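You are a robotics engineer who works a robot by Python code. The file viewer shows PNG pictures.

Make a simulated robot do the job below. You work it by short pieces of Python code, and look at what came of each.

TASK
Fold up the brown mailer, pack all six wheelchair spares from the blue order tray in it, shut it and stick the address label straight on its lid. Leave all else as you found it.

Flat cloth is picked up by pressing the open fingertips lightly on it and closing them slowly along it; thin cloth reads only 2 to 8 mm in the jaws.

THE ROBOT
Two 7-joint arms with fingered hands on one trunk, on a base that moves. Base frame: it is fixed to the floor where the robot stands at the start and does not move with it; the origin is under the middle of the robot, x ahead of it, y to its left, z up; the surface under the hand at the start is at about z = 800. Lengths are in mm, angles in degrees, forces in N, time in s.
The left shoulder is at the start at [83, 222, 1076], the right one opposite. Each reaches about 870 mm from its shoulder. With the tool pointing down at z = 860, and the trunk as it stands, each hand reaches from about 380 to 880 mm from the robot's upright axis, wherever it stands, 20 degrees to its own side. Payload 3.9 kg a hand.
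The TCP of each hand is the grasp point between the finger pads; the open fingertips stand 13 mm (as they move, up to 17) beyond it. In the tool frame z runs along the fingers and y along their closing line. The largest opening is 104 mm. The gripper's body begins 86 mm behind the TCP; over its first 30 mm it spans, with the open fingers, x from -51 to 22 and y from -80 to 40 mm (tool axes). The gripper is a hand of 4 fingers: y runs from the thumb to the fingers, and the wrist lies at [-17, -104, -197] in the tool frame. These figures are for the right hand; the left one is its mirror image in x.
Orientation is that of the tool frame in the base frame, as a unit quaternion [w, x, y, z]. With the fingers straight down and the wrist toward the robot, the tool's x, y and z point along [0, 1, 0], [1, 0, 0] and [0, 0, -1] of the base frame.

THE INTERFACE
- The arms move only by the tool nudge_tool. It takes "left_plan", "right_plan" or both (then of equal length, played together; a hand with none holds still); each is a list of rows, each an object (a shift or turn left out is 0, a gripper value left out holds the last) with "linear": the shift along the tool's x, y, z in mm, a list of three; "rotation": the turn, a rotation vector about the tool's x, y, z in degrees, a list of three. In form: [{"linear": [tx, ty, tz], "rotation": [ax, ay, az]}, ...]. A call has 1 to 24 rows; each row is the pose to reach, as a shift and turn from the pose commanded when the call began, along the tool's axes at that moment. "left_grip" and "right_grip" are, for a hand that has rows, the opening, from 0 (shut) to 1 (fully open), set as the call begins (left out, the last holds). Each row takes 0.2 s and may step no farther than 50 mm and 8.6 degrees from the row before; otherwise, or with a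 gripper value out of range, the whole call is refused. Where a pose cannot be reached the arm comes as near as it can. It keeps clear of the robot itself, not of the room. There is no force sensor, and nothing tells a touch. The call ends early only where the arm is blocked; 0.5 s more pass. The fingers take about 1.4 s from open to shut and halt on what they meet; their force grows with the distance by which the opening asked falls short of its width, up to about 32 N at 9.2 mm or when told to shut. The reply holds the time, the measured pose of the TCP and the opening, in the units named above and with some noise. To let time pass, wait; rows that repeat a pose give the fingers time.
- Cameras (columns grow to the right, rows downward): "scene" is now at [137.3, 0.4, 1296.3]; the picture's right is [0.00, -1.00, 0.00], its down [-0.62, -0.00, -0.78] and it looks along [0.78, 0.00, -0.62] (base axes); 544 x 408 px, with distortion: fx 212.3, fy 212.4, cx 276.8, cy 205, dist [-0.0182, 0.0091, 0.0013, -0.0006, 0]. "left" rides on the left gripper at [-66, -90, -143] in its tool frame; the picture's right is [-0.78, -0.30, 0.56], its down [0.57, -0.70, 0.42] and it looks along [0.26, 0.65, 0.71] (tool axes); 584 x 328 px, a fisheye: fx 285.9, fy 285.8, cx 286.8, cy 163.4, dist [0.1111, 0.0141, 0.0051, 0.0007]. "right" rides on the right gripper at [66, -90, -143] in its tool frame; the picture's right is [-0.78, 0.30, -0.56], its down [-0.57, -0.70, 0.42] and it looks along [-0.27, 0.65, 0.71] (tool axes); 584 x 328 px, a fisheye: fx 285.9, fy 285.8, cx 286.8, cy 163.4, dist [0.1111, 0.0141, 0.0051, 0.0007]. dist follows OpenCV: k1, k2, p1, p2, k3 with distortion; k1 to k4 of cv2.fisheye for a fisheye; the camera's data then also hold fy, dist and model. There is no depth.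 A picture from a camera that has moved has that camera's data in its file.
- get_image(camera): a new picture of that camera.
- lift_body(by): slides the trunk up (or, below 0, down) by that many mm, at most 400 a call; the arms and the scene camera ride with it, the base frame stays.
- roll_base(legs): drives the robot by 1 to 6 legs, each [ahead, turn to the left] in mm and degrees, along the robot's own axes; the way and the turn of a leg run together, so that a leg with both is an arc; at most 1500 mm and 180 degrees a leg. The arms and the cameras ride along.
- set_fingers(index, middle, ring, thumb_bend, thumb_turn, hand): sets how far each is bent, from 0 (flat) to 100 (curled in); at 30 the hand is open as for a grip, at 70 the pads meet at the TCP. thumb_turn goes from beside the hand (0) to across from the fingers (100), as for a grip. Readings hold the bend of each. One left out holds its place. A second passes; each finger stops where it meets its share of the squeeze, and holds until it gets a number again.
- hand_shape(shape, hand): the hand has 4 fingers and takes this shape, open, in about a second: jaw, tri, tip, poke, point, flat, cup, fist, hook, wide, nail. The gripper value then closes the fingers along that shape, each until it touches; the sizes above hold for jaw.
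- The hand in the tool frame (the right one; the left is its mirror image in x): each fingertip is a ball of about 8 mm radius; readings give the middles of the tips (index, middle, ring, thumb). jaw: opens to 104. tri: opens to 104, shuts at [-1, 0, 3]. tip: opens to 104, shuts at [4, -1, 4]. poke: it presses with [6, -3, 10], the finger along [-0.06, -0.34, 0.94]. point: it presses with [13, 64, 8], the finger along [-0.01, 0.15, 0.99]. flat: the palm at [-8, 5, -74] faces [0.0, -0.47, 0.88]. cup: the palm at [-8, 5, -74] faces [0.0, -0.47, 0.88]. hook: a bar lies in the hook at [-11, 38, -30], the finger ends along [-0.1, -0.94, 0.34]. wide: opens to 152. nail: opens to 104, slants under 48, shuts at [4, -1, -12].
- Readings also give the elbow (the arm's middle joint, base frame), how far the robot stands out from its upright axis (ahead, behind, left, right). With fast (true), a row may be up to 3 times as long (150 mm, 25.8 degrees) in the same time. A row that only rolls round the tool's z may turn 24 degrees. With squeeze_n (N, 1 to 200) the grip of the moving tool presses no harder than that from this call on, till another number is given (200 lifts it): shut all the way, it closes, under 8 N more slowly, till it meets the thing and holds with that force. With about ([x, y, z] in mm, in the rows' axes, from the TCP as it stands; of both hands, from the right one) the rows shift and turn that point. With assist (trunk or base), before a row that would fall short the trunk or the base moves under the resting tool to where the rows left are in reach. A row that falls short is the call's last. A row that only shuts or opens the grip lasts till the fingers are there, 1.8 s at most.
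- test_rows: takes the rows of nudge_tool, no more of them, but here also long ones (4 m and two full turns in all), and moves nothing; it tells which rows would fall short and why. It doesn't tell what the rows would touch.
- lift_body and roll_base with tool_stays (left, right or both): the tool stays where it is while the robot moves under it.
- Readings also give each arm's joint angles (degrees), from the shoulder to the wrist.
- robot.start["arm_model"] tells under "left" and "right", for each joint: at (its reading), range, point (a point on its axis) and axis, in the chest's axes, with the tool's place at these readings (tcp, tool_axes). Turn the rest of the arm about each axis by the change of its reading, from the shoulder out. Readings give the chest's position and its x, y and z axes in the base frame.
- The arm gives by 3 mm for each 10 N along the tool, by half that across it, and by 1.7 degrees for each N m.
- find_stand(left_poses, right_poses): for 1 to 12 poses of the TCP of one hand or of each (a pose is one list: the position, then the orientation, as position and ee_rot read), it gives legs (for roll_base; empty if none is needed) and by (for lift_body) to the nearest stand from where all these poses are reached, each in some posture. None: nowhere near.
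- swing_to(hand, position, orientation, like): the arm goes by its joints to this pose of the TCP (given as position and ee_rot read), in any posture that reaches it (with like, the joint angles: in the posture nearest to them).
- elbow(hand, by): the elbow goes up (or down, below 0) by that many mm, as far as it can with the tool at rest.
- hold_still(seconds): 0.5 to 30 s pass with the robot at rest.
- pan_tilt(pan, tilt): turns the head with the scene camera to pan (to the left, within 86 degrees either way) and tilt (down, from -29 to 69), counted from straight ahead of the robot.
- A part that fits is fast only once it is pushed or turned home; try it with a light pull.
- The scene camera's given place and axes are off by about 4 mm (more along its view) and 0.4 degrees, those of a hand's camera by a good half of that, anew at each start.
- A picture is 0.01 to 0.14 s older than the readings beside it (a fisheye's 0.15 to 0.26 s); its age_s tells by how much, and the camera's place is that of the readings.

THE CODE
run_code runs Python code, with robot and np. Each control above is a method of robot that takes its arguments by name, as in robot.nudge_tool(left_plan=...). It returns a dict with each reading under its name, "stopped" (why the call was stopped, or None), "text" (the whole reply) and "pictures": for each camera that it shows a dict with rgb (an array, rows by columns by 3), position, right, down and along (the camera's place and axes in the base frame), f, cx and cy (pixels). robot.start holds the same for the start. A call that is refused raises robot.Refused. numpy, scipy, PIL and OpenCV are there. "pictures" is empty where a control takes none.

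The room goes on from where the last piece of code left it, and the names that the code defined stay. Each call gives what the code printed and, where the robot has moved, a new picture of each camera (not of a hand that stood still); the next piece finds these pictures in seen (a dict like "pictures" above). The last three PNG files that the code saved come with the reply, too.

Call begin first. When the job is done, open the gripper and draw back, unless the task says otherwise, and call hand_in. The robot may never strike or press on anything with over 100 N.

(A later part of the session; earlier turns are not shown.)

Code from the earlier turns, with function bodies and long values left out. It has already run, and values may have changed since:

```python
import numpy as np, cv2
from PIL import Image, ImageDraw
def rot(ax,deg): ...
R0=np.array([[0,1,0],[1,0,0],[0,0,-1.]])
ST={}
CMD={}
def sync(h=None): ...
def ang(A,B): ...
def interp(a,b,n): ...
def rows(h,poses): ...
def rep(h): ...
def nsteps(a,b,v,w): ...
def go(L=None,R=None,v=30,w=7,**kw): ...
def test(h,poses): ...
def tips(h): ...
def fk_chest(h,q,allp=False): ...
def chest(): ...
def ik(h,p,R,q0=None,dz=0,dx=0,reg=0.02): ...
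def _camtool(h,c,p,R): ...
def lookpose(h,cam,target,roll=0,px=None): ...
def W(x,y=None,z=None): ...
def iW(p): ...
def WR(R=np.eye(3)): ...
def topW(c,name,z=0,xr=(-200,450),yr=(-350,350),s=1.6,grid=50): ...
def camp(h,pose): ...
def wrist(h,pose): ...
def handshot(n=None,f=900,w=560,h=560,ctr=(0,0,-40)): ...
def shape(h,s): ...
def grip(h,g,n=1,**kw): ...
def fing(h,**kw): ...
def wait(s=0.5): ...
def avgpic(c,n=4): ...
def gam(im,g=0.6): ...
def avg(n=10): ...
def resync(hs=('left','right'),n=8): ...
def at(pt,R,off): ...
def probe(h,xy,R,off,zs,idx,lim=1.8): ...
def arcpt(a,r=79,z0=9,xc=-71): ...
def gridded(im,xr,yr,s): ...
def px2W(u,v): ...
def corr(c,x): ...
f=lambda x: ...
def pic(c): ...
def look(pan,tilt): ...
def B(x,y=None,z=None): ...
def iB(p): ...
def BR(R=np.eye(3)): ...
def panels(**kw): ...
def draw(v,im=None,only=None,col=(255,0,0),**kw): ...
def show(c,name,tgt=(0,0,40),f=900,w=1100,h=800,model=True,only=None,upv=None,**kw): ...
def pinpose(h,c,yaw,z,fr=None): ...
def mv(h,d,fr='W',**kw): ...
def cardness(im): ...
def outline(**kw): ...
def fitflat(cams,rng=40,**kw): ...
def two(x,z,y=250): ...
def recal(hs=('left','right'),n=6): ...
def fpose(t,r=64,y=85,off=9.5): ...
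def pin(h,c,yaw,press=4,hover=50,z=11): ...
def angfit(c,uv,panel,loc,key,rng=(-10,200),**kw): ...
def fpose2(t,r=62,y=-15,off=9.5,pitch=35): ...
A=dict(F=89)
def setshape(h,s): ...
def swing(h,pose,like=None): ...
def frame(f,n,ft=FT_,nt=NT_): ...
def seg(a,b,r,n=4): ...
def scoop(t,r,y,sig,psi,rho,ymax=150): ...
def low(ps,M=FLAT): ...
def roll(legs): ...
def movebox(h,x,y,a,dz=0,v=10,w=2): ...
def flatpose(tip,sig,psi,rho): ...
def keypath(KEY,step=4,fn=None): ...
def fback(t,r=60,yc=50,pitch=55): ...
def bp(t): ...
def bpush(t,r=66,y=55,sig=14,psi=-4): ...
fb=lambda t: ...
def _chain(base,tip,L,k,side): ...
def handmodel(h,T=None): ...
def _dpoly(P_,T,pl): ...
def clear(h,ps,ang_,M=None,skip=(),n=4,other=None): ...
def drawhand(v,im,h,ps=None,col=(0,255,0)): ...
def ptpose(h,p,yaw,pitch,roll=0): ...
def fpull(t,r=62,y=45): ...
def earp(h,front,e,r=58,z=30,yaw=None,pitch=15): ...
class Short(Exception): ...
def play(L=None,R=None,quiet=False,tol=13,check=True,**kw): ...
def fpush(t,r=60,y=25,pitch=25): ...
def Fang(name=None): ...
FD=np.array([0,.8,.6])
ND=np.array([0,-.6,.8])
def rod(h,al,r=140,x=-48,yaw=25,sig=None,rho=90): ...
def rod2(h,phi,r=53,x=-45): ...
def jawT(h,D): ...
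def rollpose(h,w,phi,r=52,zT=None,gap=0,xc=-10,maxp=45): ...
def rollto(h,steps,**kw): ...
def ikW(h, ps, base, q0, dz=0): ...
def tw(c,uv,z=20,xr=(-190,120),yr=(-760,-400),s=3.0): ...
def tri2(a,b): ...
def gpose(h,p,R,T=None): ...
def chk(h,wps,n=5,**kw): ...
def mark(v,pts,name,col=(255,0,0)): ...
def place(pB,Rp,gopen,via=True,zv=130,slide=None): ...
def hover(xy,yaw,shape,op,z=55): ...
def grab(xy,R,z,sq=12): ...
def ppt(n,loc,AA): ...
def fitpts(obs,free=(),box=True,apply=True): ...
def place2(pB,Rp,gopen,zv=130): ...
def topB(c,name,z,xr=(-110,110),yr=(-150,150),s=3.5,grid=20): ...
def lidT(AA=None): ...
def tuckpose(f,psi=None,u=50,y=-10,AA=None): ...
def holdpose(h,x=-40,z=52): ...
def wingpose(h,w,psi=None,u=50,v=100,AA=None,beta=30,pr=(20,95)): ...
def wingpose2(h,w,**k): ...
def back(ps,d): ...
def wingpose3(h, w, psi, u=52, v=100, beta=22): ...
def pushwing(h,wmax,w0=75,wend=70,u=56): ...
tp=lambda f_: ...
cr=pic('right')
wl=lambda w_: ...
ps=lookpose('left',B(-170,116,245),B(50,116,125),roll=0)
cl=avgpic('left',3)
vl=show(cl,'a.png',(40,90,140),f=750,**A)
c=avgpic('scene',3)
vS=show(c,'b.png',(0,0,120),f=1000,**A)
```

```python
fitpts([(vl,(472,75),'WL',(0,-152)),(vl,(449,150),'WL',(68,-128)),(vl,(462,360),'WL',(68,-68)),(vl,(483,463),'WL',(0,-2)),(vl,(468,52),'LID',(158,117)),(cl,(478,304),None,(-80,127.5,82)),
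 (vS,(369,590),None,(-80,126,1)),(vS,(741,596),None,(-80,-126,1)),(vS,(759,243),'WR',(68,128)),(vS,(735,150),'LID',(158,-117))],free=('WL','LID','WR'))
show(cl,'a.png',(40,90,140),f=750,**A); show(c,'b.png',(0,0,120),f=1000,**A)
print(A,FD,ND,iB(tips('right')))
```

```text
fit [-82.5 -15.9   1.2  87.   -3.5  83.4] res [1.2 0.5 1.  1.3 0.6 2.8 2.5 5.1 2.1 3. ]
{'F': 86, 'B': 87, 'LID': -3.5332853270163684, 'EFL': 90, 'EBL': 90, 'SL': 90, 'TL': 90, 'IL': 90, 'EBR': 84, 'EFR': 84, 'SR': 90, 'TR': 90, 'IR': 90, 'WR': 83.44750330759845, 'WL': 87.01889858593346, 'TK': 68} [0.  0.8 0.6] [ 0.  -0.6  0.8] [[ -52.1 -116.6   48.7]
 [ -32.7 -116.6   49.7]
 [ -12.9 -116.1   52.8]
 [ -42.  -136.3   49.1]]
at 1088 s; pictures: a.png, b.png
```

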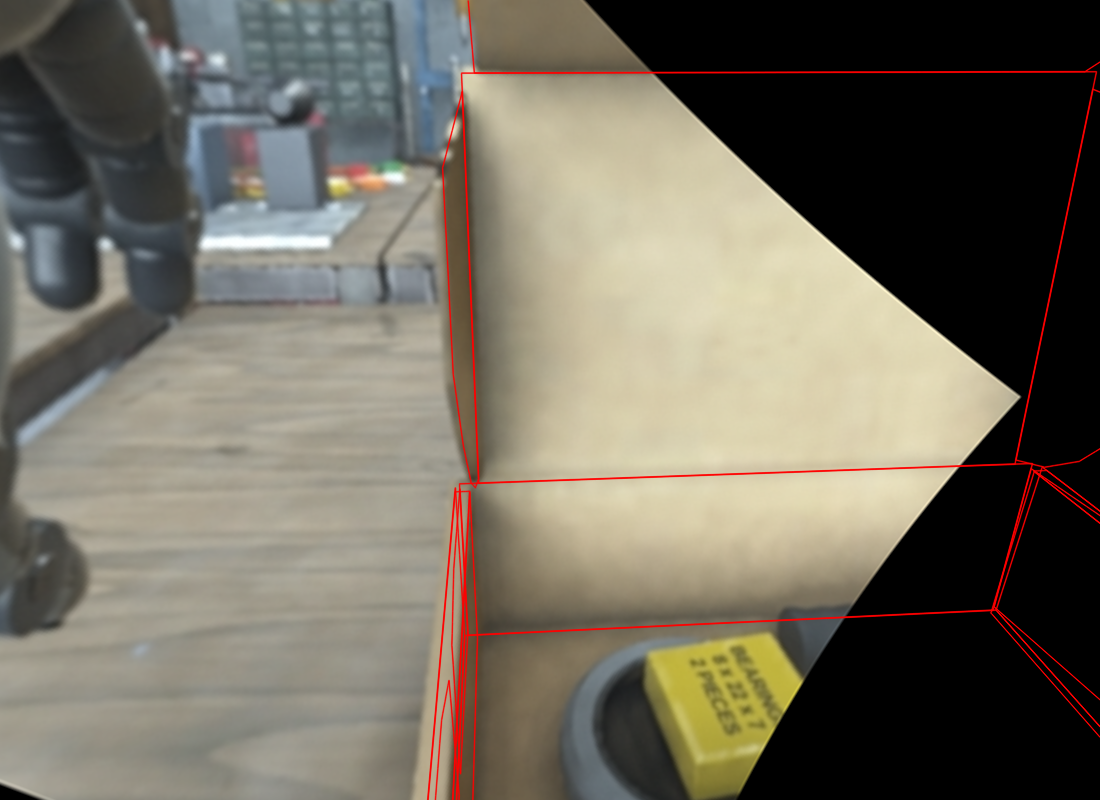

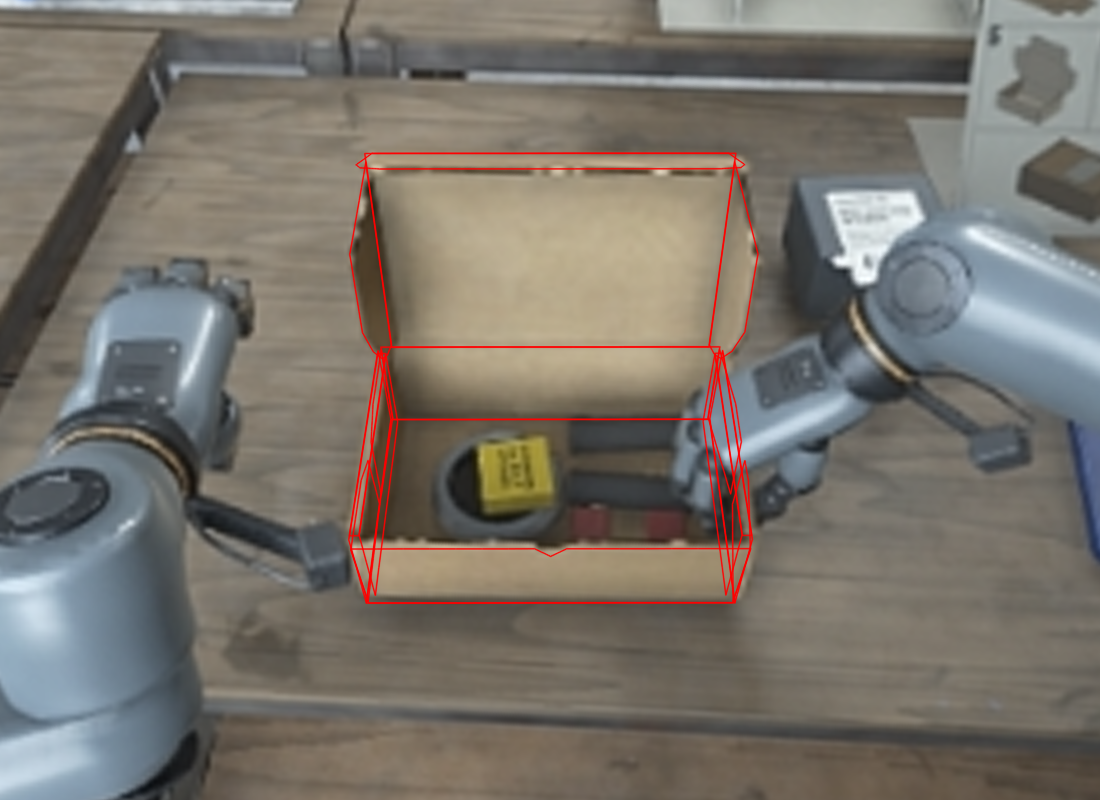

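```python
A['WR']=85
PT=np.array([[16.2,95.9,-24.3],[-11.7,-7.3,-56.3],[-29.9,-10.5,-60.8],[19.1,30.1,-25.3]]); PTL=PT*[-1,1,1]
def lidA(th): return dict(A,LID=th+90-A['B'])
def lidpose(th,v=130,y=80,gap=0,gam=20,p=None,T=PTL):
    o,F_=lidT(lidA(th)); ev,ey,en=F_.T
    if p is None: p=np.interp(th,[0,90],[3,22])
    p=np.radians(p); g=np.radians(gam); f=(-ey*np.cos(g)-ev*np.sin(g))*np.cos(p)+en*np.sin(p)
    return at(B(o+v*ev+y*ey-(9.5+gap)*en),BR(frame(f,en,FD,ND)),T[0])
ML=handmodel('left',PTL); MR=handmodel('right',PT)
q=np.array([16,73,-41,113,8,-15,141.])
for th in (-6,10,20,30,45,60,75,90):
    ps=lidpose(th); q,e=ik('left',*ps,q0=q)
    print(th,iW(wrist('left',ps)),q.round(),round(e,1),clear('left',ps,lidA(th),M=ML,skip=[('LID','idxT')],n=3),'| R',clear('right',CMD['right'],lidA(th),n=2,skip=[(k,'*') for k in('SR','IR','TR','EFR','EBR','F','base','table')]))
```

```text
-6 [ 57.2 325.  264. ] [ 67.  41. -90.  25.  -8. 105. 163.] 0.1 [(5, 'WL', 'thT'), (12, 'LID', 'idxM'), (15, 'TK', 'thT')] | R [(22, 'WR', 'palm'), (63, 'TK', 'wrist')]
10 [ 14.  322.8 274.9] [ 64.  57. -84.  54. -15.  88. 152.] 0.0 [(6, 'WL', 'thT'), (13, 'LID', 'idxM'), (15, 'TK', 'thT')] | R [(1, 'WR', 'palm'), (45, 'TK', 'wrist')]
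20 [-10.7 320.6 277.8] [ 62.  63. -82.  64. -19.  81. 145.] 0.0 [(7, 'WL', 'thT'), (13, 'LID', 'idxM'), (15, 'TK', 'thT')] | R [(-12, 'WR', 'palm'), (44, 'TK', 'flange')]
30 [-36.2 318.2 277.7] [ 59.  67. -80.  72. -22.  75. 138.] 0.0 [(8, 'WL', 'thT'), (14, 'LID', 'idxM'), (15, 'TK', 'thT')] | R [(-10, 'WR', 'palm'), (34, 'LID', 'palm')]
45 [-75.1 313.8 271.7] [ 54.  73. -77.  82. -27.  64. 127.] 0.0 [(10, 'WL', 'thT'), (14, 'LID', 'idxM'), (16, 'TK', 'thT')] | R [(-7, 'WR', 'palm'), (5, 'LID', 'palm')]
60 [-113.6  308.7  257.9] [ 49.  78. -75.  91. -31.  53. 116.] 0.0 [(11, 'WL', 'thT'), (14, 'LID', 'thT'), (16, 'TK', 'thT')] | R [(-15, 'LID', 'palm'), (-10, 'WR', 'palm')]
75 [-150.3  303.   236. ] [ 41.  80. -72.  97. -34.  41. 103.] 0.0 [(12, 'WL', 'thT'), (14, 'LID', 'thT'), (17, 'TK', 'thT')] | R [(-8, 'LID', 'idxP'), (-3, 'WR', 'ringT')]
90 [-183.2  296.6  206. ] [ 32.  79. -66. 101. -36.  28.  89.] 0.0 [(3, 'SL', 'thT'), (4, 'EFL', 'thT'), (5, 'TL', 'thT')] | R [(-6, 'LID', 'idxP'), (-6, 'WR', 'midT')]
at 1088 s; pictures: none, as the robot has not moved
```

```python
grip('right',40/104,n=3)
p,R=CMD['right']
go(R=(p+[0,0,55],R),v=12,quiet=True); go(R=(p+BR()@[-70,-60,100],BR(rot('z',60)@R0)),v=20)
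go(L=(CMD['left'][0]+BR()@[20,60,20],CMD['left'][1]),v=20)
for h in('left','right'):
    setshape(h,'point'); fing(h,index=0,middle=100,ring=100,thumb_bend=99,thumb_turn=86)
wait(1.0); print(ST['left_fingertips'],ST['right_fingertips'])
def rodR(p,yaw=45,pitch=20,rho=0):
    f=rot('z',yaw)@rot('y',pitch)@[1,0,0.]; n=rot(f,rho)@[0,0,-1.]
    return at(B(p),BR(frame(f,n,FD,ND)),PT[0])
for yaw,pitch in [(45,20),(55,20),(55,30),(65,20)]:
    q=None
    for p in [(-96,30,68),(-125,-10,130),(-84,-10,105)]:
        ps=rodR(p,yaw,pitch); q,e=ik('right',*ps,q0=q); print(yaw,pitch,p,q.round(),round(e,1),clear('right',ps,A,M=MR,n=2,skip=[('F','idxT')]))
```

```text
R p=[ 571.  -224.7  955. ] err=[-1.   1.1  1. ] aerr=0.3 w=39.7 j=[36, 90, -44, 137, 90, -44, -8]
L p=[ 560.8  222.4 1002. ] err=[1.8 0.4 1. ] aerr=0.3 w=55.5 j=[2, 80, -32, 139, -13, -64, 88]
left point [29.0, 100.0, 100.0, 100.0, 87.0] [[-12.9, 63.7, -0.2], [10.7, -6.9, -56.1], [30.1, -9.8, -61.1], [-18.1, 30.3, -25.7]]
right point [29.0, 100.0, 100.0, 100.0, 88.0] [[12.5, 63.3, 0.4], [-11.3, -6.8, -56.2], [-29.6, -10.4, -61.2], [18.5, 30.0, -26.0]]
[[-15.1, 80.1, -8.8], [10.7, -6.9, -56.1], [30.1, -9.8, -61.1], [-17.4, 32.3, -30.7]] [[16.3, 95.9, -24.2], [-11.3, -6.8, -56.2], [-29.6, -10.4, -61.2], [16.6, 34.5, -32.1]]
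45 20 (-96, 30, 68) [ -4.  42. -47. 129.  14. -41.  13.] 0.0 [(7, 'F', 'idxM'), (41, 'table', 'thT')]
45 20 (-125, -10, 130) [ -8.  56. -40. 144.  19. -42.  18.] 0.0 [(58, 'F', 'ringP'), (64, 'EFR', 'ringP')]
45 20 (-84, -10, 105) [ -1.  53. -42. 135.  23. -39.  16.] 0.0 [(10, 'F', 'ringP'), (24, 'EFR', 'ringP')]
55 20 (-96, 30, 68) [  6.  51. -49. 128.  33. -35.   3.] 0.0 [(5, 'F', 'ringP'), (41, 'TR', 'palm')]
55 20 (-125, -10, 130) [  1.  65. -39. 142.  40. -35.   6.] 0.0 [(45, 'F', 'ringP'), (51, 'EFR', 'ringP')]
55 20 (-84, -10, 105) [  8.  61. -43. 132.  45. -34.   2.] 0.0 [(0, 'F', 'ringP'), (12, 'EFR', 'ringM')]
55 30 (-96, 30, 68) [ 18.  55. -55. 131.  34. -46.  14.] 0.0 [(4, 'F', 'ringP'), (43, 'EFR', 'ringT')]
55 30 (-125, -10, 130) [  5.  59. -35. 144.  45. -55.   6.] 0.1 [(55, 'F', 'ringP'), (60, 'EFR', 'ringP')]
55 30 (-84, -10, 105) [ 10.  55. -38. 135.  47. -54.   2.] 0.0 [(14, 'F', 'ringP'), (21, 'IR', 'ringP')]
65 20 (-96, 30, 68) [ 20.  58. -55. 124.  56. -29. -10.] 0.0 [(-10, 'F', 'ringP'), (28, 'EFR', 'ringT')]
65 20 (-125, -10, 130) [ 17.  75. -48. 138.  65. -27.  -9.] 0.0 [(34, 'F', 'ringP'), (42, 'EFR', 'ringP')]
65 20 (-84, -10, 105) [ 23.  68. -51. 128.  71. -28. -16.] 0.0 [(0, 'F', 'midP'), (1, 'SR', 'ringM')]
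at 1104 s; pictures: scene, right, left
```

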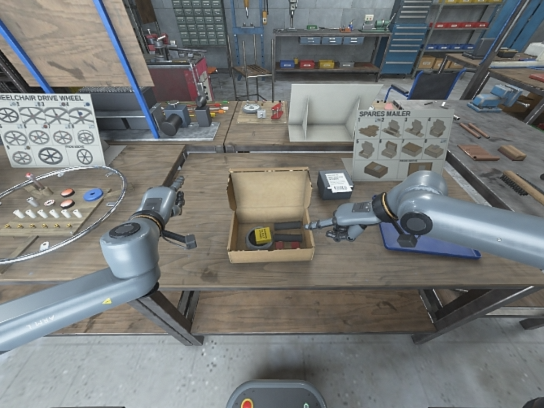

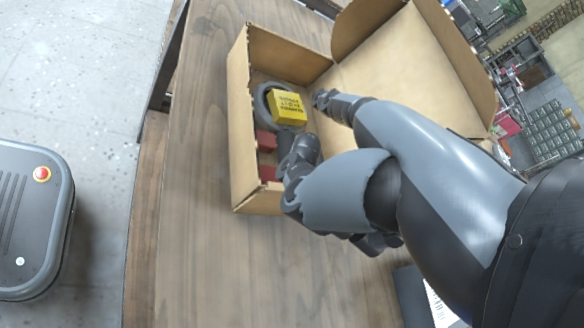

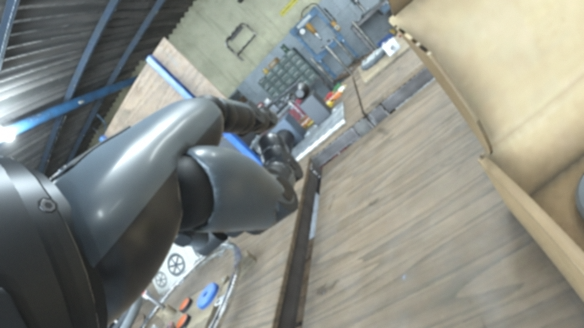

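```python
fing('left',index=0); wait(1.0); print(ST['left_fingertips'],ST['left_bend'])
PTL=np.array(ST['left_fingertips']); PT=np.array(ST['right_fingertips']); lidpose.__defaults__=(130,88,0,20,None,PTL)
ML=handmodel('left',PTL); MR=handmodel('right',PT)
wr=[rodR((-125,-20,135),50,22),rodR((-115,35,72),42,20)]
wl_=[lidpose(-6,y=215,gap=-40),lidpose(-6,y=160,gap=12),lidpose(-6,gap=12)]
print(chk('right',wr),chk('left',wl_))
print(test('left',interp(CMD['left'],wl_[0],6)+wl_[1:])[:250])
go(R=wr,v=20)
go(L=wl_,v=20)
recal(n=4); wait(0.5)
cr=pic('right'); vr=show(cr,'a.png',(-30,30,90),f=450,**A)
cl=pic('left'); vl=show(cl,'b.png',(60,100,150),f=450,**A)
```

```text
[[-15.2, 81.5, -10.3], [10.7, -6.9, -56.1], [30.1, -9.8, -61.1], [-17.4, 32.3, -30.7]] [13.0, 100.0, 100.0, 100.0, 88.0]
(19, 'F', 'idxT') (11, 'LID', 'idxT')
left hand would fall short: row 6, 7, 8 (row 6: joint 6 at its end (1 is at the shoulder); short by 2.0 mm and 3.0 degrees; the last pose is in reach with the trunk moved by -150.0 mm; with assist the robot looks for a place from which the rows are i
R p=[484.6 -89.9 819.1] err=[ 0.1  1.9 -0. ] aerr=0.3 w=49.0 j=[-23, 15, -36, 133, 12, -54, -16]
left hand would fall short: row 17, 18, 19, 20, 21, 22, 23, 24 (row 17: joint 6 at its end (1 is at the shoulder); short by 3.0 mm and 3.0 degrees; no clear posture reaches the last pose from here; it does with the base 100.0 mm ahead and 0.0 to the left; it does with the tool turned by [19.0, -20.0, 13.0] degrees about the base axes; with assist the robot looks for a place from which the rows are in reach)
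left fingertips at the last pose, as now bent (base frame): [[729.0, 112.0, 1008.0], [696
Traceback (most recent call last):
  File "code165", line 9, in <module>
    go(L=wl_,v=20)
    ~~^^^^^^^^^^^^
  File "code80", line 12, in play
    if not t.startswith('every row is in reach'): print(t[:500]); raise Short('not moved')
                                                                  ^^^^^^^^^^^^^^^^^^^^^^^^
Short: not moved
at 1109 s; pictures: scene, right
```

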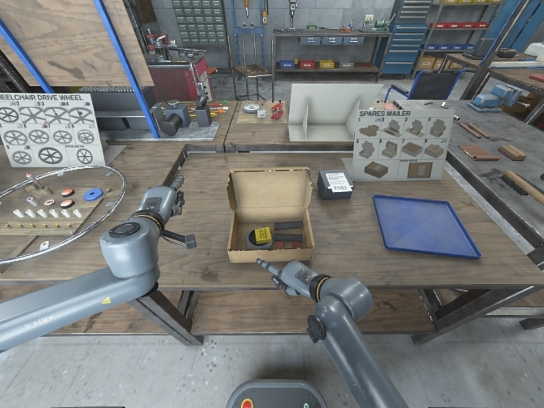

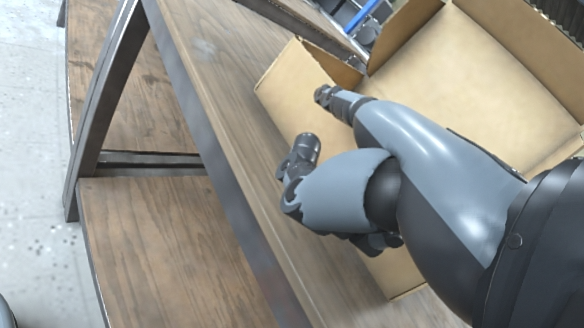

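```python
fing('left',index=22); wait(1.0); print(ST['left_fingertips'],ST['left_bend'])
PTL=np.array(ST['left_fingertips']); ML=handmodel('left',PTL)
def lp(th,y=92,gap=0,v=130,p0=-28,gam=25): return lidpose(th,v=v,y=y,gap=gap,gam=gam,p=np.interp(th,[0,90],[p0,5]),T=PTL)
for p0 in (-20,-32):
  q=np.array(ST['left_joint angles'])
  for th in (-6,10,30,45,60,75,90):
    ps=lp(th,p0=p0); q,e=ik('left',*ps,q0=q)
    print(th,iW(wrist('left',ps)),q.round(),round(e,1),clear('left',ps,lidA(th),M=ML,skip=[('LID','idxT')],n=3,other=CMD['right']))
```

```text
[[-13.1, 69.4, -3.2], [10.7, -6.9, -56.1], [30.1, -9.8, -61.1], [-17.4, 32.3, -30.7]] [21.0, 100.0, 100.0, 100.0, 88.0]
-6 [-11.3 323.5 294.2] [ 36.  28.   4.  80.  91. -95.  32.] 0.0 [(3, 'WL', 'thT'), (4, 'LID', 'thT'), (9, 'TK', 'thT')]
10 [-57.6 323.9 286.7] [ 26.  27.   6.  93.  90. -92.  21.] 0.0 [(3, 'WL', 'thT'), (4, 'LID', 'thT'), (9, 'TK', 'thT')]
30 [-103.3  324.2  269. ] [ 17.  26.   7. 104.  88. -89.   4.] 0.0 [(4, 'LID', 'thT'), (4, 'WL', 'thT'), (10, 'TK', 'thT')]
45 [-135.  323.  250.] [ 10.  25.   7. 109.  86. -86. -10.] 0.0 [(5, 'LID', 'thT'), (5, 'WL', 'thT'), (10, 'TK', 'thT')]
60 [-164.1  320.6  226.2] [  4.  23.   7. 114.  84. -82. -25.] 0.0 [(7, 'LID', 'thT'), (7, 'WL', 'thT'), (11, 'TK', 'thT')]
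75 [-190.   317.   197.3] [ -2.  21.   6. 116.  81. -77. -42.] 0.0 [(8, 'LID', 'thT'), (8, 'WL', 'thT'), (13, 'TK', 'thT')]
90 [-211.7  312.3  163.4] [ -7.  19.   4. 116.  79. -71. -59.] 0.0 [(4, 'SL', 'thT'), (4, 'TL', 'thT'), (7, 'EFL', 'thT')]
-6 [-63.9 309.8 293.9] [ 26.  41.  -8.  96.  97. -71.  38.] 0.0 [(-1, 'WL', 'thT'), (8, 'LID', 'thT'), (9, 'TK', 'thT')]
10 [-103.4  314.4  274.5] [ 17.  40.  -4. 105.  97. -68.  24.] 0.0 [(0, 'WL', 'thT'), (6, 'LID', 'thT'), (9, 'TK', 'thT')]
30 [-134.   321.   249.9] [ 10.  39.  -1. 109.  98. -68.   3.] 0.0 [(3, 'WL', 'thT'), (4, 'LID', 'thT'), (9, 'TK', 'thT')]
45 [-154.4  322.9  230.9] [  5.  38.   0. 112.  98. -68. -12.] 0.0 [(4, 'LID', 'thT'), (4, 'WL', 'thT'), (9, 'TK', 'thT')]
60 [-173.9  322.1  210.9] [  1.  37.  -0. 114.  96. -66. -28.] 0.0 [(5, 'LID', 'thT'), (5, 'WL', 'thT'), (10, 'TK', 'thT')]
75 [-193.1  318.5  188.9] [ -3.  35.  -1. 115.  92. -63. -43.] 0.0 [(7, 'LID', 'thT'), (8, 'WL', 'thT'), (12, 'TK', 'thT')]
90 [-211.7  312.3  163.4] [ -7.  34.  -3. 116.  88. -58. -57.] 0.0 [(4, 'SL', 'thT'), (4, 'TL', 'thT'), (7, 'EFL', 'thT')]
at 1111 s; pictures: scene, left
```

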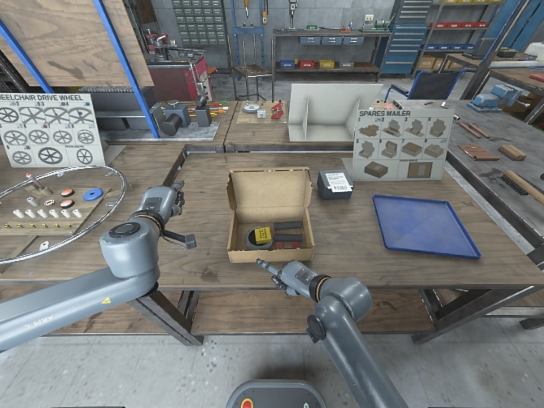

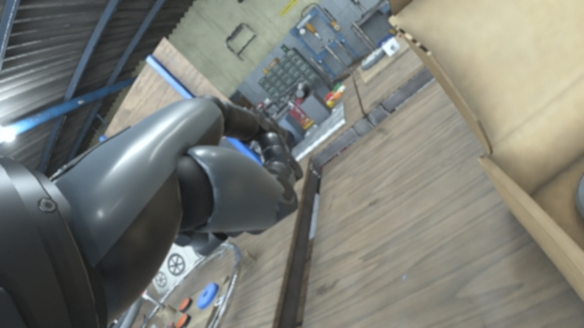

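```python
fing('left',thumb_turn=0,thumb_bend=20); wait(1.2); print(ST['left_fingertips'],ST['left_bend'])
PTL=np.array(ST['left_fingertips']); ML=handmodel('left',PTL)
def lp(th,y=88,gap=0,v=130,p0=-22,gam=25): return lidpose(th,v=v,y=y,gap=gap,gam=gam,p=np.interp(th,[0,90],[p0,8]),T=PTL)
q=np.array(ST['left_joint angles'])
for th in (-6,10,30,45,60,75,90):
    ps=lp(th); q,e=ik('left',*ps,q0=q)
    print(th,iW(wrist('left',ps)),q.round(),round(e,1),clear('left',ps,lidA(th),M=ML,skip=[('LID','idxT')],n=3,other=CMD['right']))
wl_=[lp(-6,y=215,gap=-30),lp(-6,y=160,gap=12),lp(-6,gap=12)]
print(chk('left',wl_),test('left',interp(CMD['left'],wl_[0],6)+wl_[1:])[:250])
```

```text
[[-13.1, 69.4, -3.2], [10.7, -6.9, -56.1], [30.1, -9.8, -61.1], [-51.2, -33.5, -3.4]] [21.0, 100.0, 100.0, 37.0, 63.0]
-6 [-20.1 317.9 294.5] [ 34.  33.  -2.  83.  96. -88.  33.] 0.1 [(10, 'TK', 'thT'), (12, 'WL', 'midP'), (13, 'LID', 'idxM')]
10 [-63.9 319.1 285.3] [ 25.  33.   1.  95.  95. -85.  22.] 0.0 [(12, 'TK', 'thT'), (13, 'WL', 'midP'), (14, 'LID', 'idxM')]
30 [-104.5  320.1  268.2] [ 16.  32.   3. 104.  93. -82.   5.] 0.0 [(15, 'LID', 'idxM'), (15, 'WL', 'midP'), (18, 'TK', 'thT')]
45 [-133.3  318.9  251.6] [ 10.  31.   3. 109.  91. -80.  -9.] 0.0 [(16, 'LID', 'idxM'), (17, 'WL', 'midP'), (20, 'TK', 'idxT')]
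60 [-160.7  315.8  231.1] [  4.  31.   2. 114.  88. -76. -24.] 0.0 [(17, 'LID', 'idxM'), (18, 'WL', 'midP'), (20, 'TK', 'idxT')]
75 [-186.5  311.1  206.3] [ -1.  29.   1. 117.  84. -71. -38.] 0.0 [(18, 'LID', 'idxM'), (19, 'WL', 'midP'), (20, 'TK', 'idxT')]
90 [-209.8  304.6  176.4] [ -6.  27.  -1. 118.  80. -65. -54.] 0.0 [(11, 'SL', 'midP'), (11, 'TL', 'midP'), (14, 'EFL', 'midP')]
(4, 'TK', 'thT') every row is in reach
left fingertips at the last pose, as now bent (base frame): [[735.0, 95.0, 1009.0], [678.0, 171.0, 1026.0], [674.0, 184.0, 1011.0], [647.0, 108.0, 1075.0]]
at 1114 s; pictures: scene, left
```

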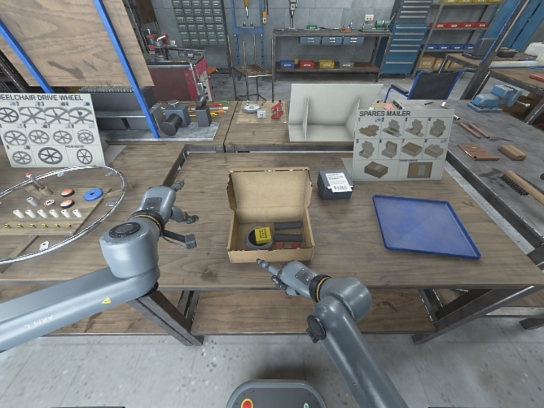

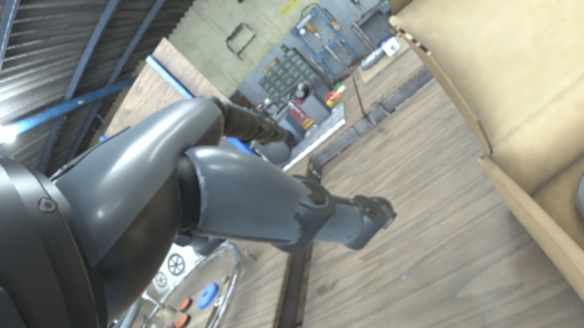

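```python
for i in range(2):
    fing('left',thumb_turn=0,thumb_bend=20); wait(1.0); print(ST['left_fingertips'],ST['left_bend'])
PTL=np.array(ST['left_fingertips']); ML=handmodel('left',PTL)
for th in (-6,30,60,90):
    ps=lp(th); print(th,clear('left',ps,lidA(th),M=ML,skip=[('LID','idxT')],n=3,other=CMD['right']))
print(chk('left',wl_))
```

```text
[[-13.1, 69.4, -3.2], [10.7, -6.9, -56.1], [30.1, -9.8, -61.1], [-83.7, -60.4, -34.7]] [21.0, 100.0, 100.0, 22.0, 38.0]
[[-13.1, 69.4, -3.2], [10.7, -6.9, -56.1], [30.1, -9.8, -61.1], [-103.4, -44.3, -63.2]] [21.0, 100.0, 100.0, 19.0, 14.0]
-6 [(12, 'WL', 'midP'), (13, 'LID', 'idxM'), (20, 'TK', 'idxT')]
30 [(15, 'LID', 'idxM'), (15, 'WL', 'midP'), (20, 'TK', 'idxT')]
60 [(17, 'LID', 'idxM'), (18, 'WL', 'midP'), (20, 'TK', 'idxT')]
90 [(11, 'SL', 'midP'), (11, 'TL', 'midP'), (14, 'EFL', 'midP')]
(11, 'LID', 'idxT')
at 1118 s; pictures: scene, left
```

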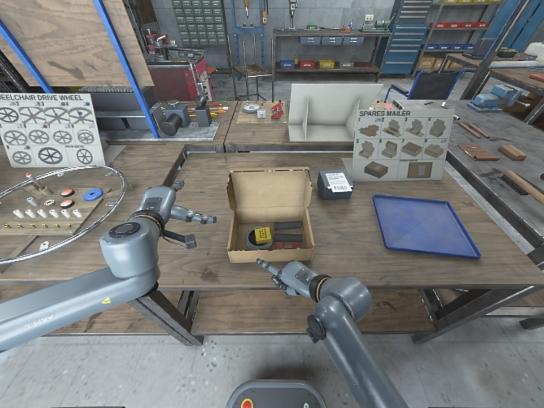

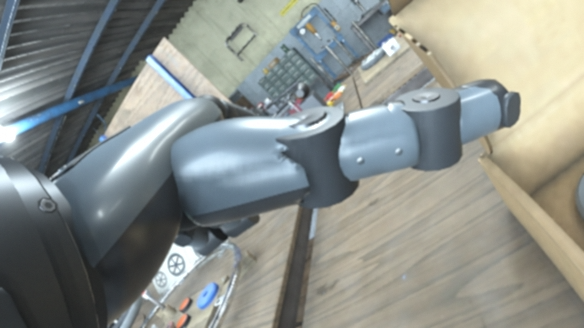

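```python
for i in range(2): fing('left',thumb_turn=50,thumb_bend=15)
wait(0.5); print(ST['left_fingertips'],ST['left_bend'])
PTL=np.array(ST['left_fingertips']); ML=handmodel('left',PTL)
for th in (-6,30,60,90):
    ps=lp(th); print(th,clear('left',ps,lidA(th),M=ML,skip=[('LID','idxT')],n=3,other=CMD['right']))
m=chk('left',wl_); print(m); assert m[0]>6
go(L=wl_,v=20); recal(n=4); wait(0.5)
cr=pic('right'); vr=show(cr,'a.png',(-30,30,90),f=450,**A)
cl=pic('left'); vl=show(cl,'b.png',(60,100,150),f=450,**A)
```

```text
[[-13.1, 69.4, -3.2], [10.7, -6.9, -56.1], [30.1, -9.8, -61.1], [-74.7, -64.4, -29.6]] [21.0, 100.0, 100.0, 23.0, 45.0]
-6 [(12, 'WL', 'midP'), (13, 'LID', 'idxM'), (20, 'TK', 'idxT')]
30 [(15, 'LID', 'idxM'), (15, 'WL', 'midP'), (20, 'TK', 'idxT')]
60 [(17, 'LID', 'idxM'), (18, 'WL', 'midP'), (20, 'TK', 'idxT')]
90 [(11, 'SL', 'midP'), (11, 'TL', 'midP'), (14, 'EFL', 'midP')]
(11, 'LID', 'idxT')
L p=[ 666.8  116.6 1014.5] err=[-0.4  0.6 -1.9] aerr=0.3 w=136.7 j=[45, 54, -31, 78, 125, -70, 25]
recal left [ 0.4 -0.1 -0.7] [0.4 0.6 0.5] 0.22
recal right [-0.3 -0.6 -0.2] [0.7 0.5 0.4] 0.42
at 1129 s; pictures: scene, left, a.png, b.png
```

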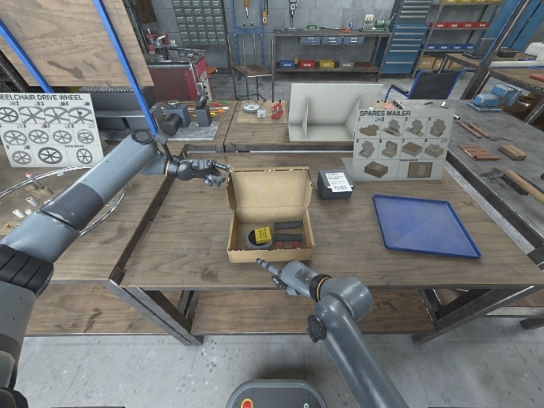

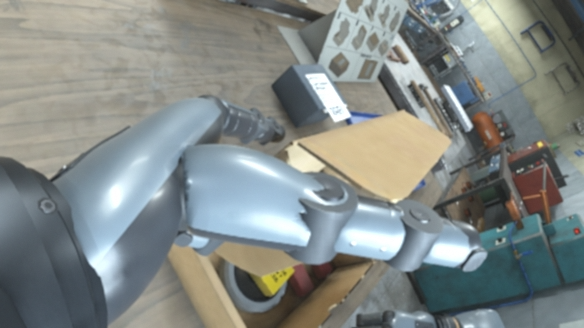

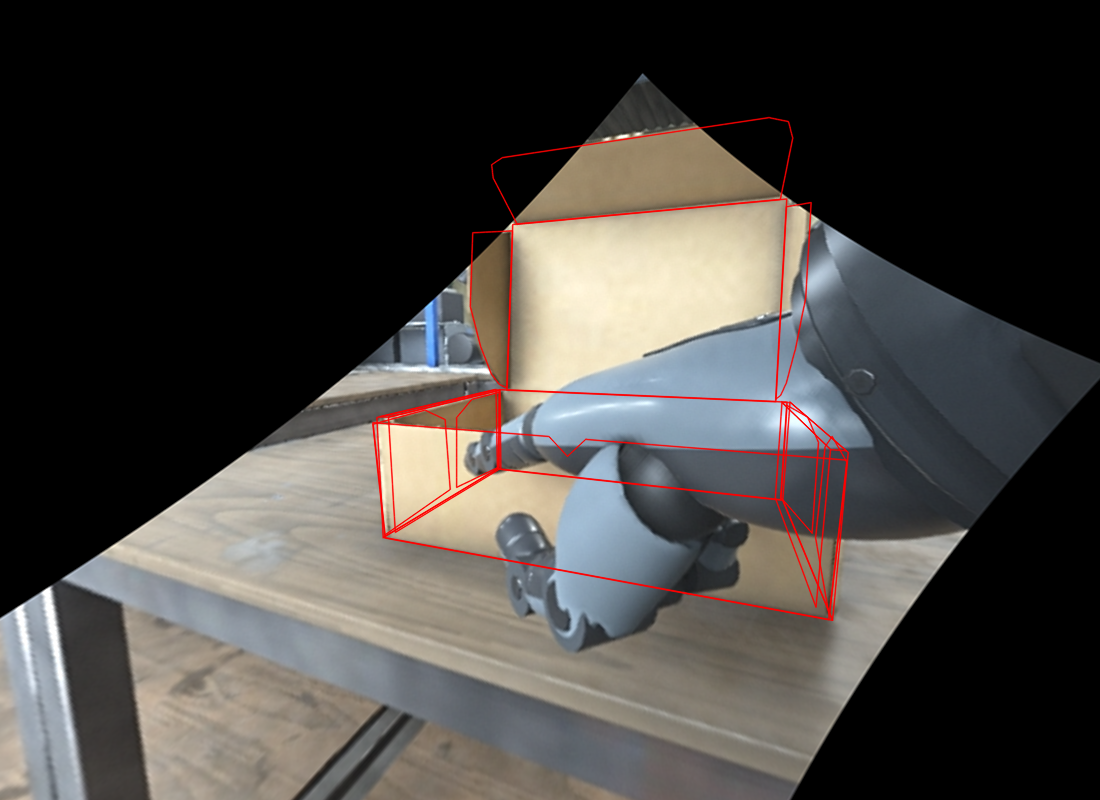

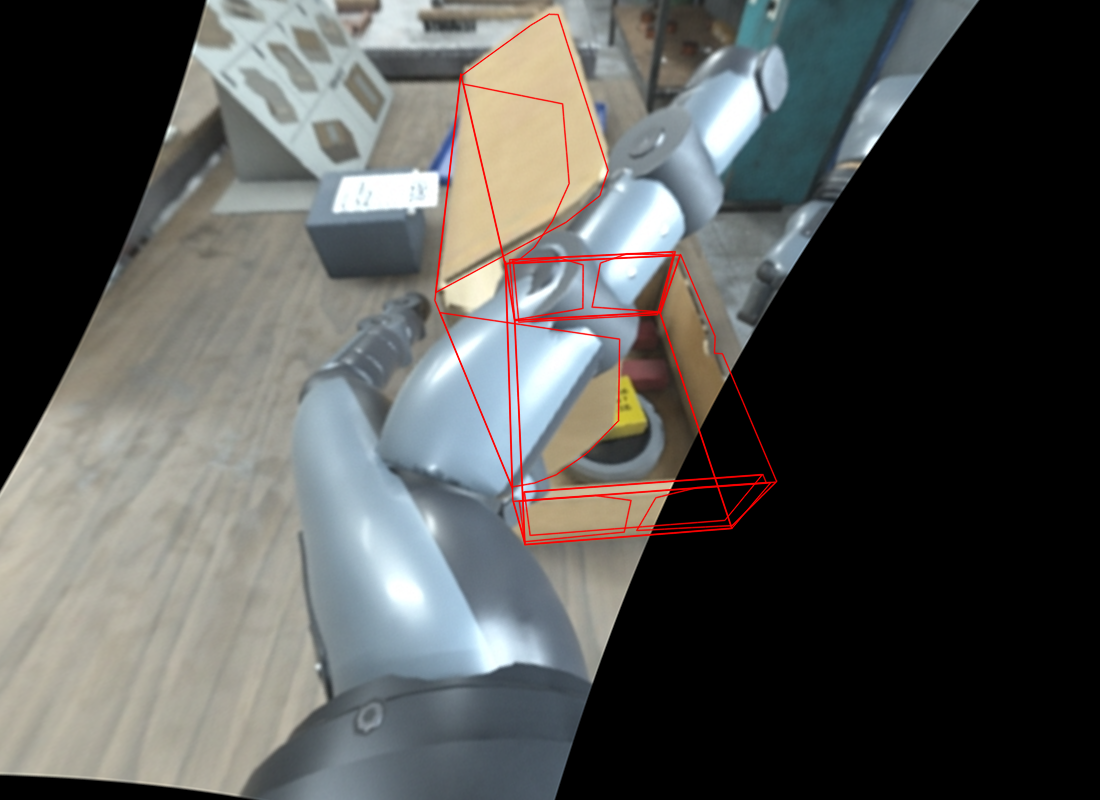

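```python
go(R=rodR((-97.5,50,70),42,20),v=6,quiet=True)
def lidto(t0,t1,step=2.5,**k):
    play(L=[lp(t,**k) for t in np.linspace(t0,t1,int(abs(t1-t0)/step)+1)]); A.update(lidA(t1)); print('tip',iB(tips('left'))[0],ST['left_bend'])
go(L=lp(-6),v=4,quiet=True)
lidto(-6,25); wait(0.5)
cr=pic('right'); vr=show(cr,'a.png',(20,30,120),f=550,**A)
c=pic('scene'); vS=show(c,'b.png',(0,0,100),f=1300,**A)
```

```text
L p=[592.7 106.1 985.4] err=[-1.1  0.2  1. ] aerr=0.2 w=137.8 j=[25, 62, -22, 101, 123, -59, 0]
tip [ 41.1  87.9 204.9] [21.0, 100.0, 100.0, 19.0, 48.0]
at 1135 s; pictures: scene, right, left, a.png, b.png
```

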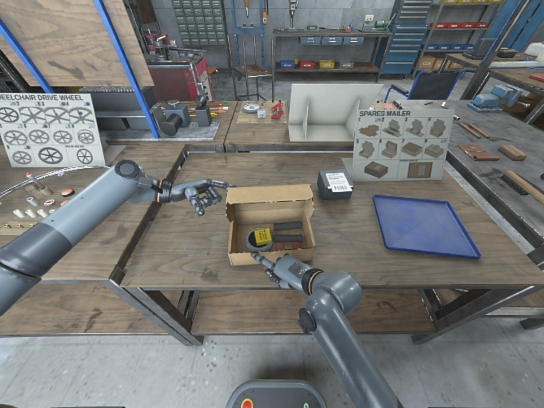

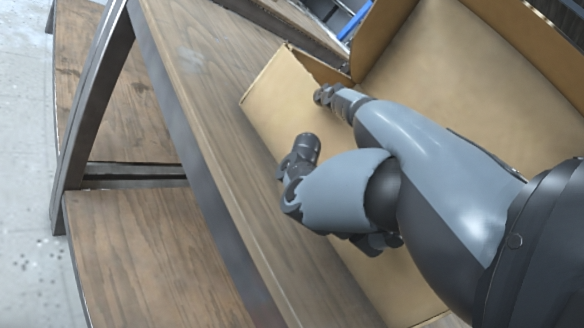

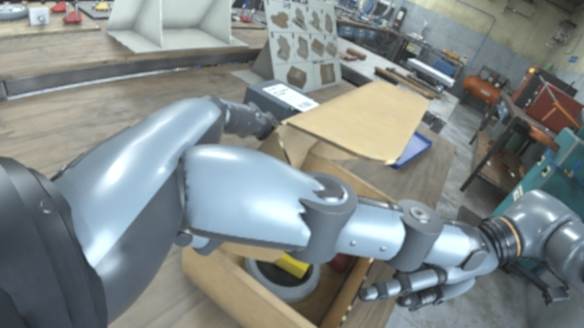

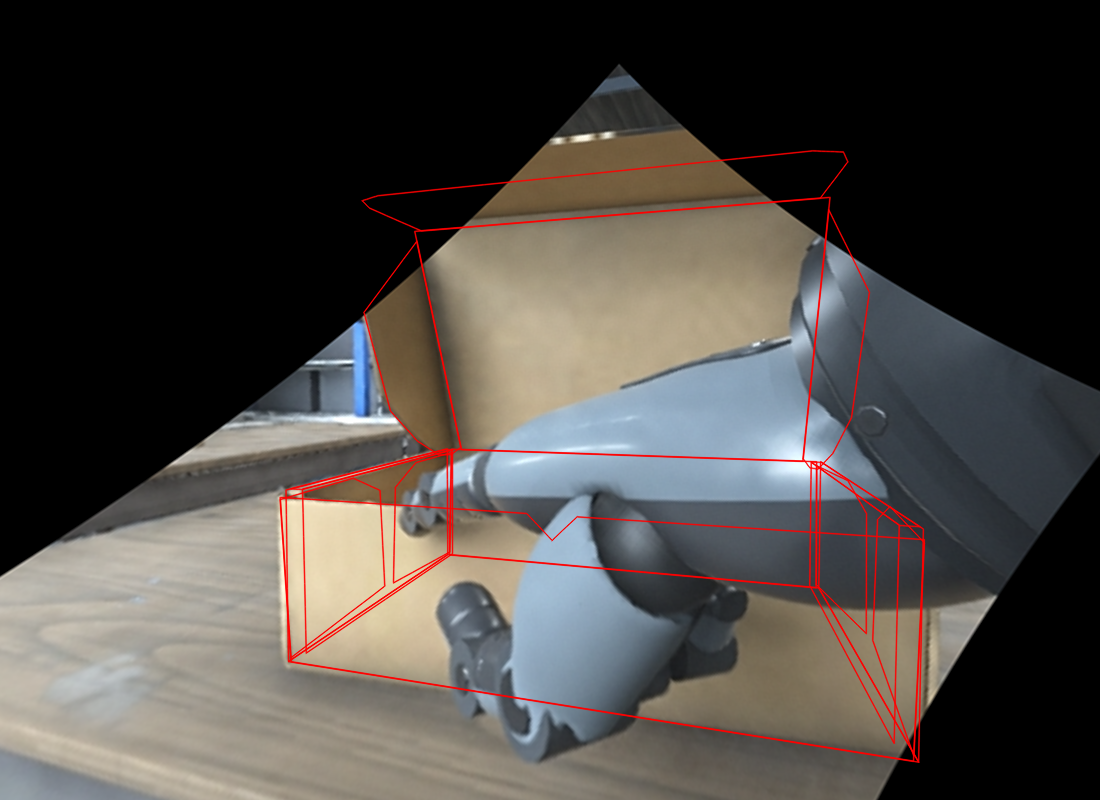

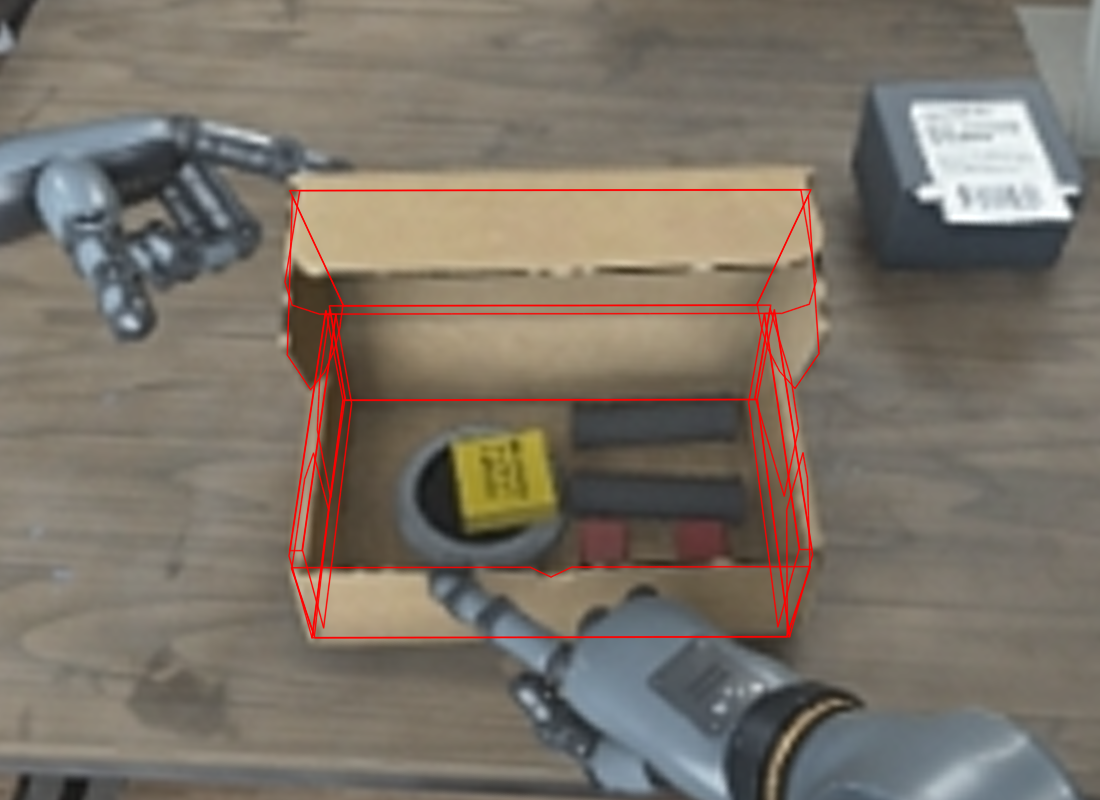

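```python
cr=avgpic('right',4); show(cr,'a.png',(55,118,90),f=1600,model=False)
c=avgpic('scene',6)
im=np.hstack([show(c,None,(30,118,100),f=3000,w=550,model=False)['im'],show(c,None,(30,-118,100),f=3000,w=550,model=False)['im']]); Image.fromarray(im).save('b.png')
cl=avgpic('left',3); show(cl,'c.png',(30,118,100),f=900,model=False)
```

```text
at 1135 s; pictures: a.png, b.png, c.png
```

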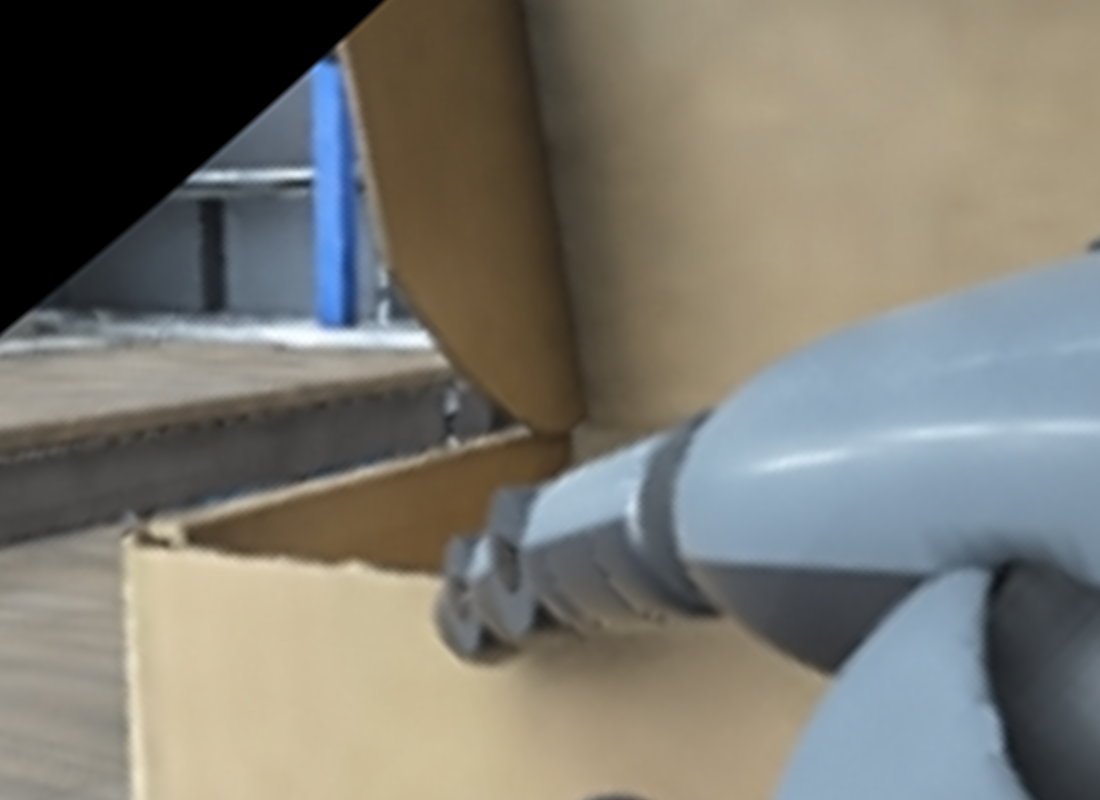

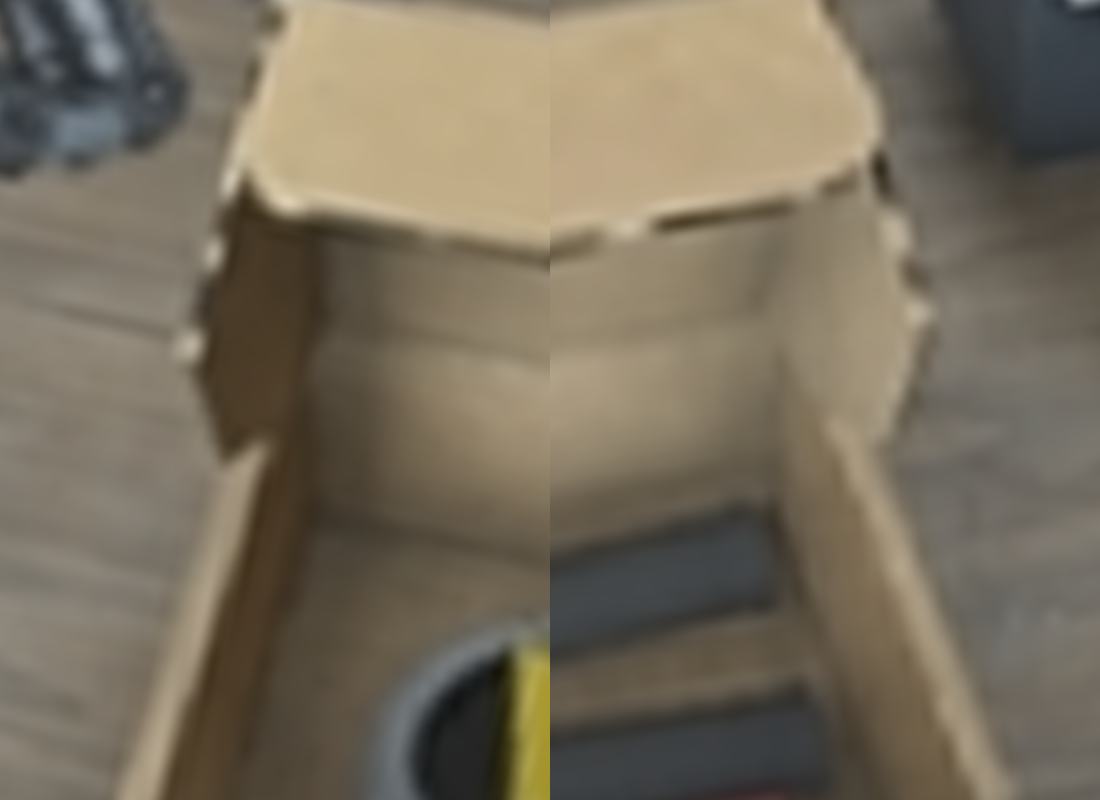

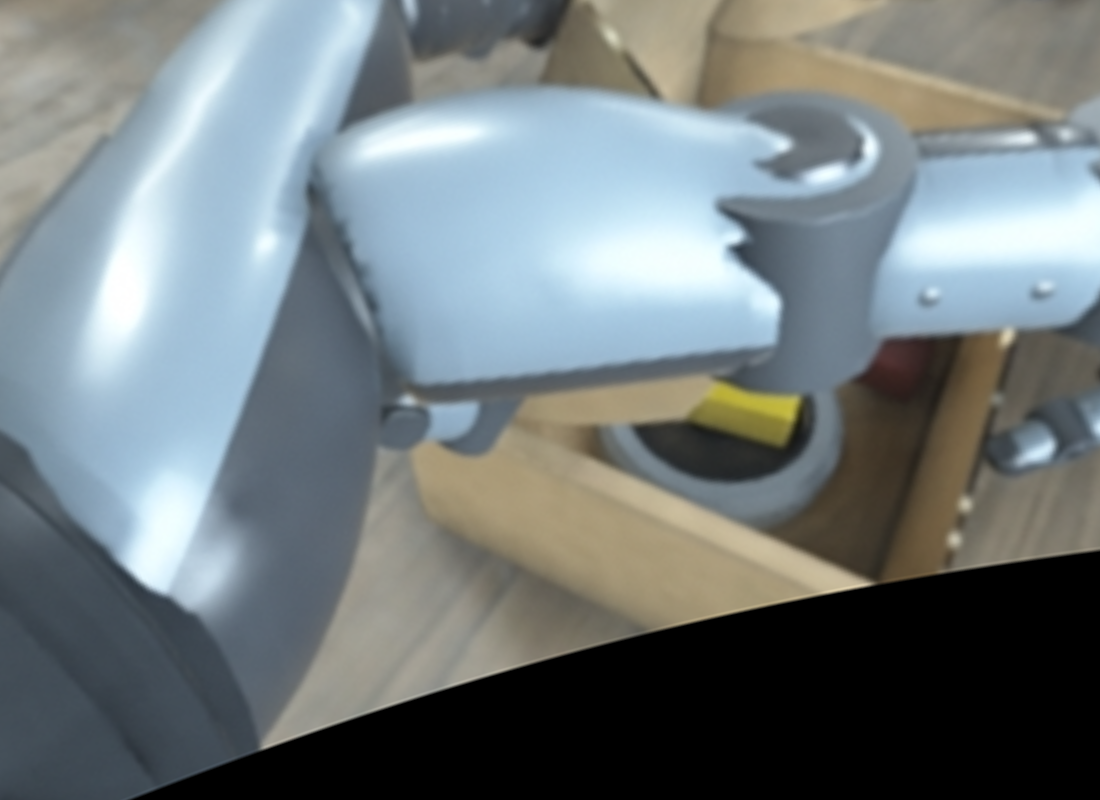

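```python
def zooms():
    cr=avgpic('right',3); show(cr,'a.png',(45,118,90),f=1300,model=False)
    c=avgpic('scene',5)
    im=np.hstack([show(c,None,(20,118,90),f=3000,w=550,model=False)['im'],show(c,None,(20,-118,90),f=3000,w=550,model=False)['im']]); Image.fromarray(im).save('b.png')
    return show(c,'c.png',(0,0,100),f=1300,**A)
lidto(25,33,step=2); wait(0.5); vS=zooms()
```

```text
L p=[580.1 104.9 974.4] err=[-1.2 -0.2  2.8] aerr=0.3 w=140.1 j=[21, 63, -20, 105, 122, -57, -6]
tip [ 25.6  86.7 200.6] [20.0, 100.0, 100.0, 19.0, 48.0]
at 1137 s; pictures: scene, left, a.png, b.png, c.png
```

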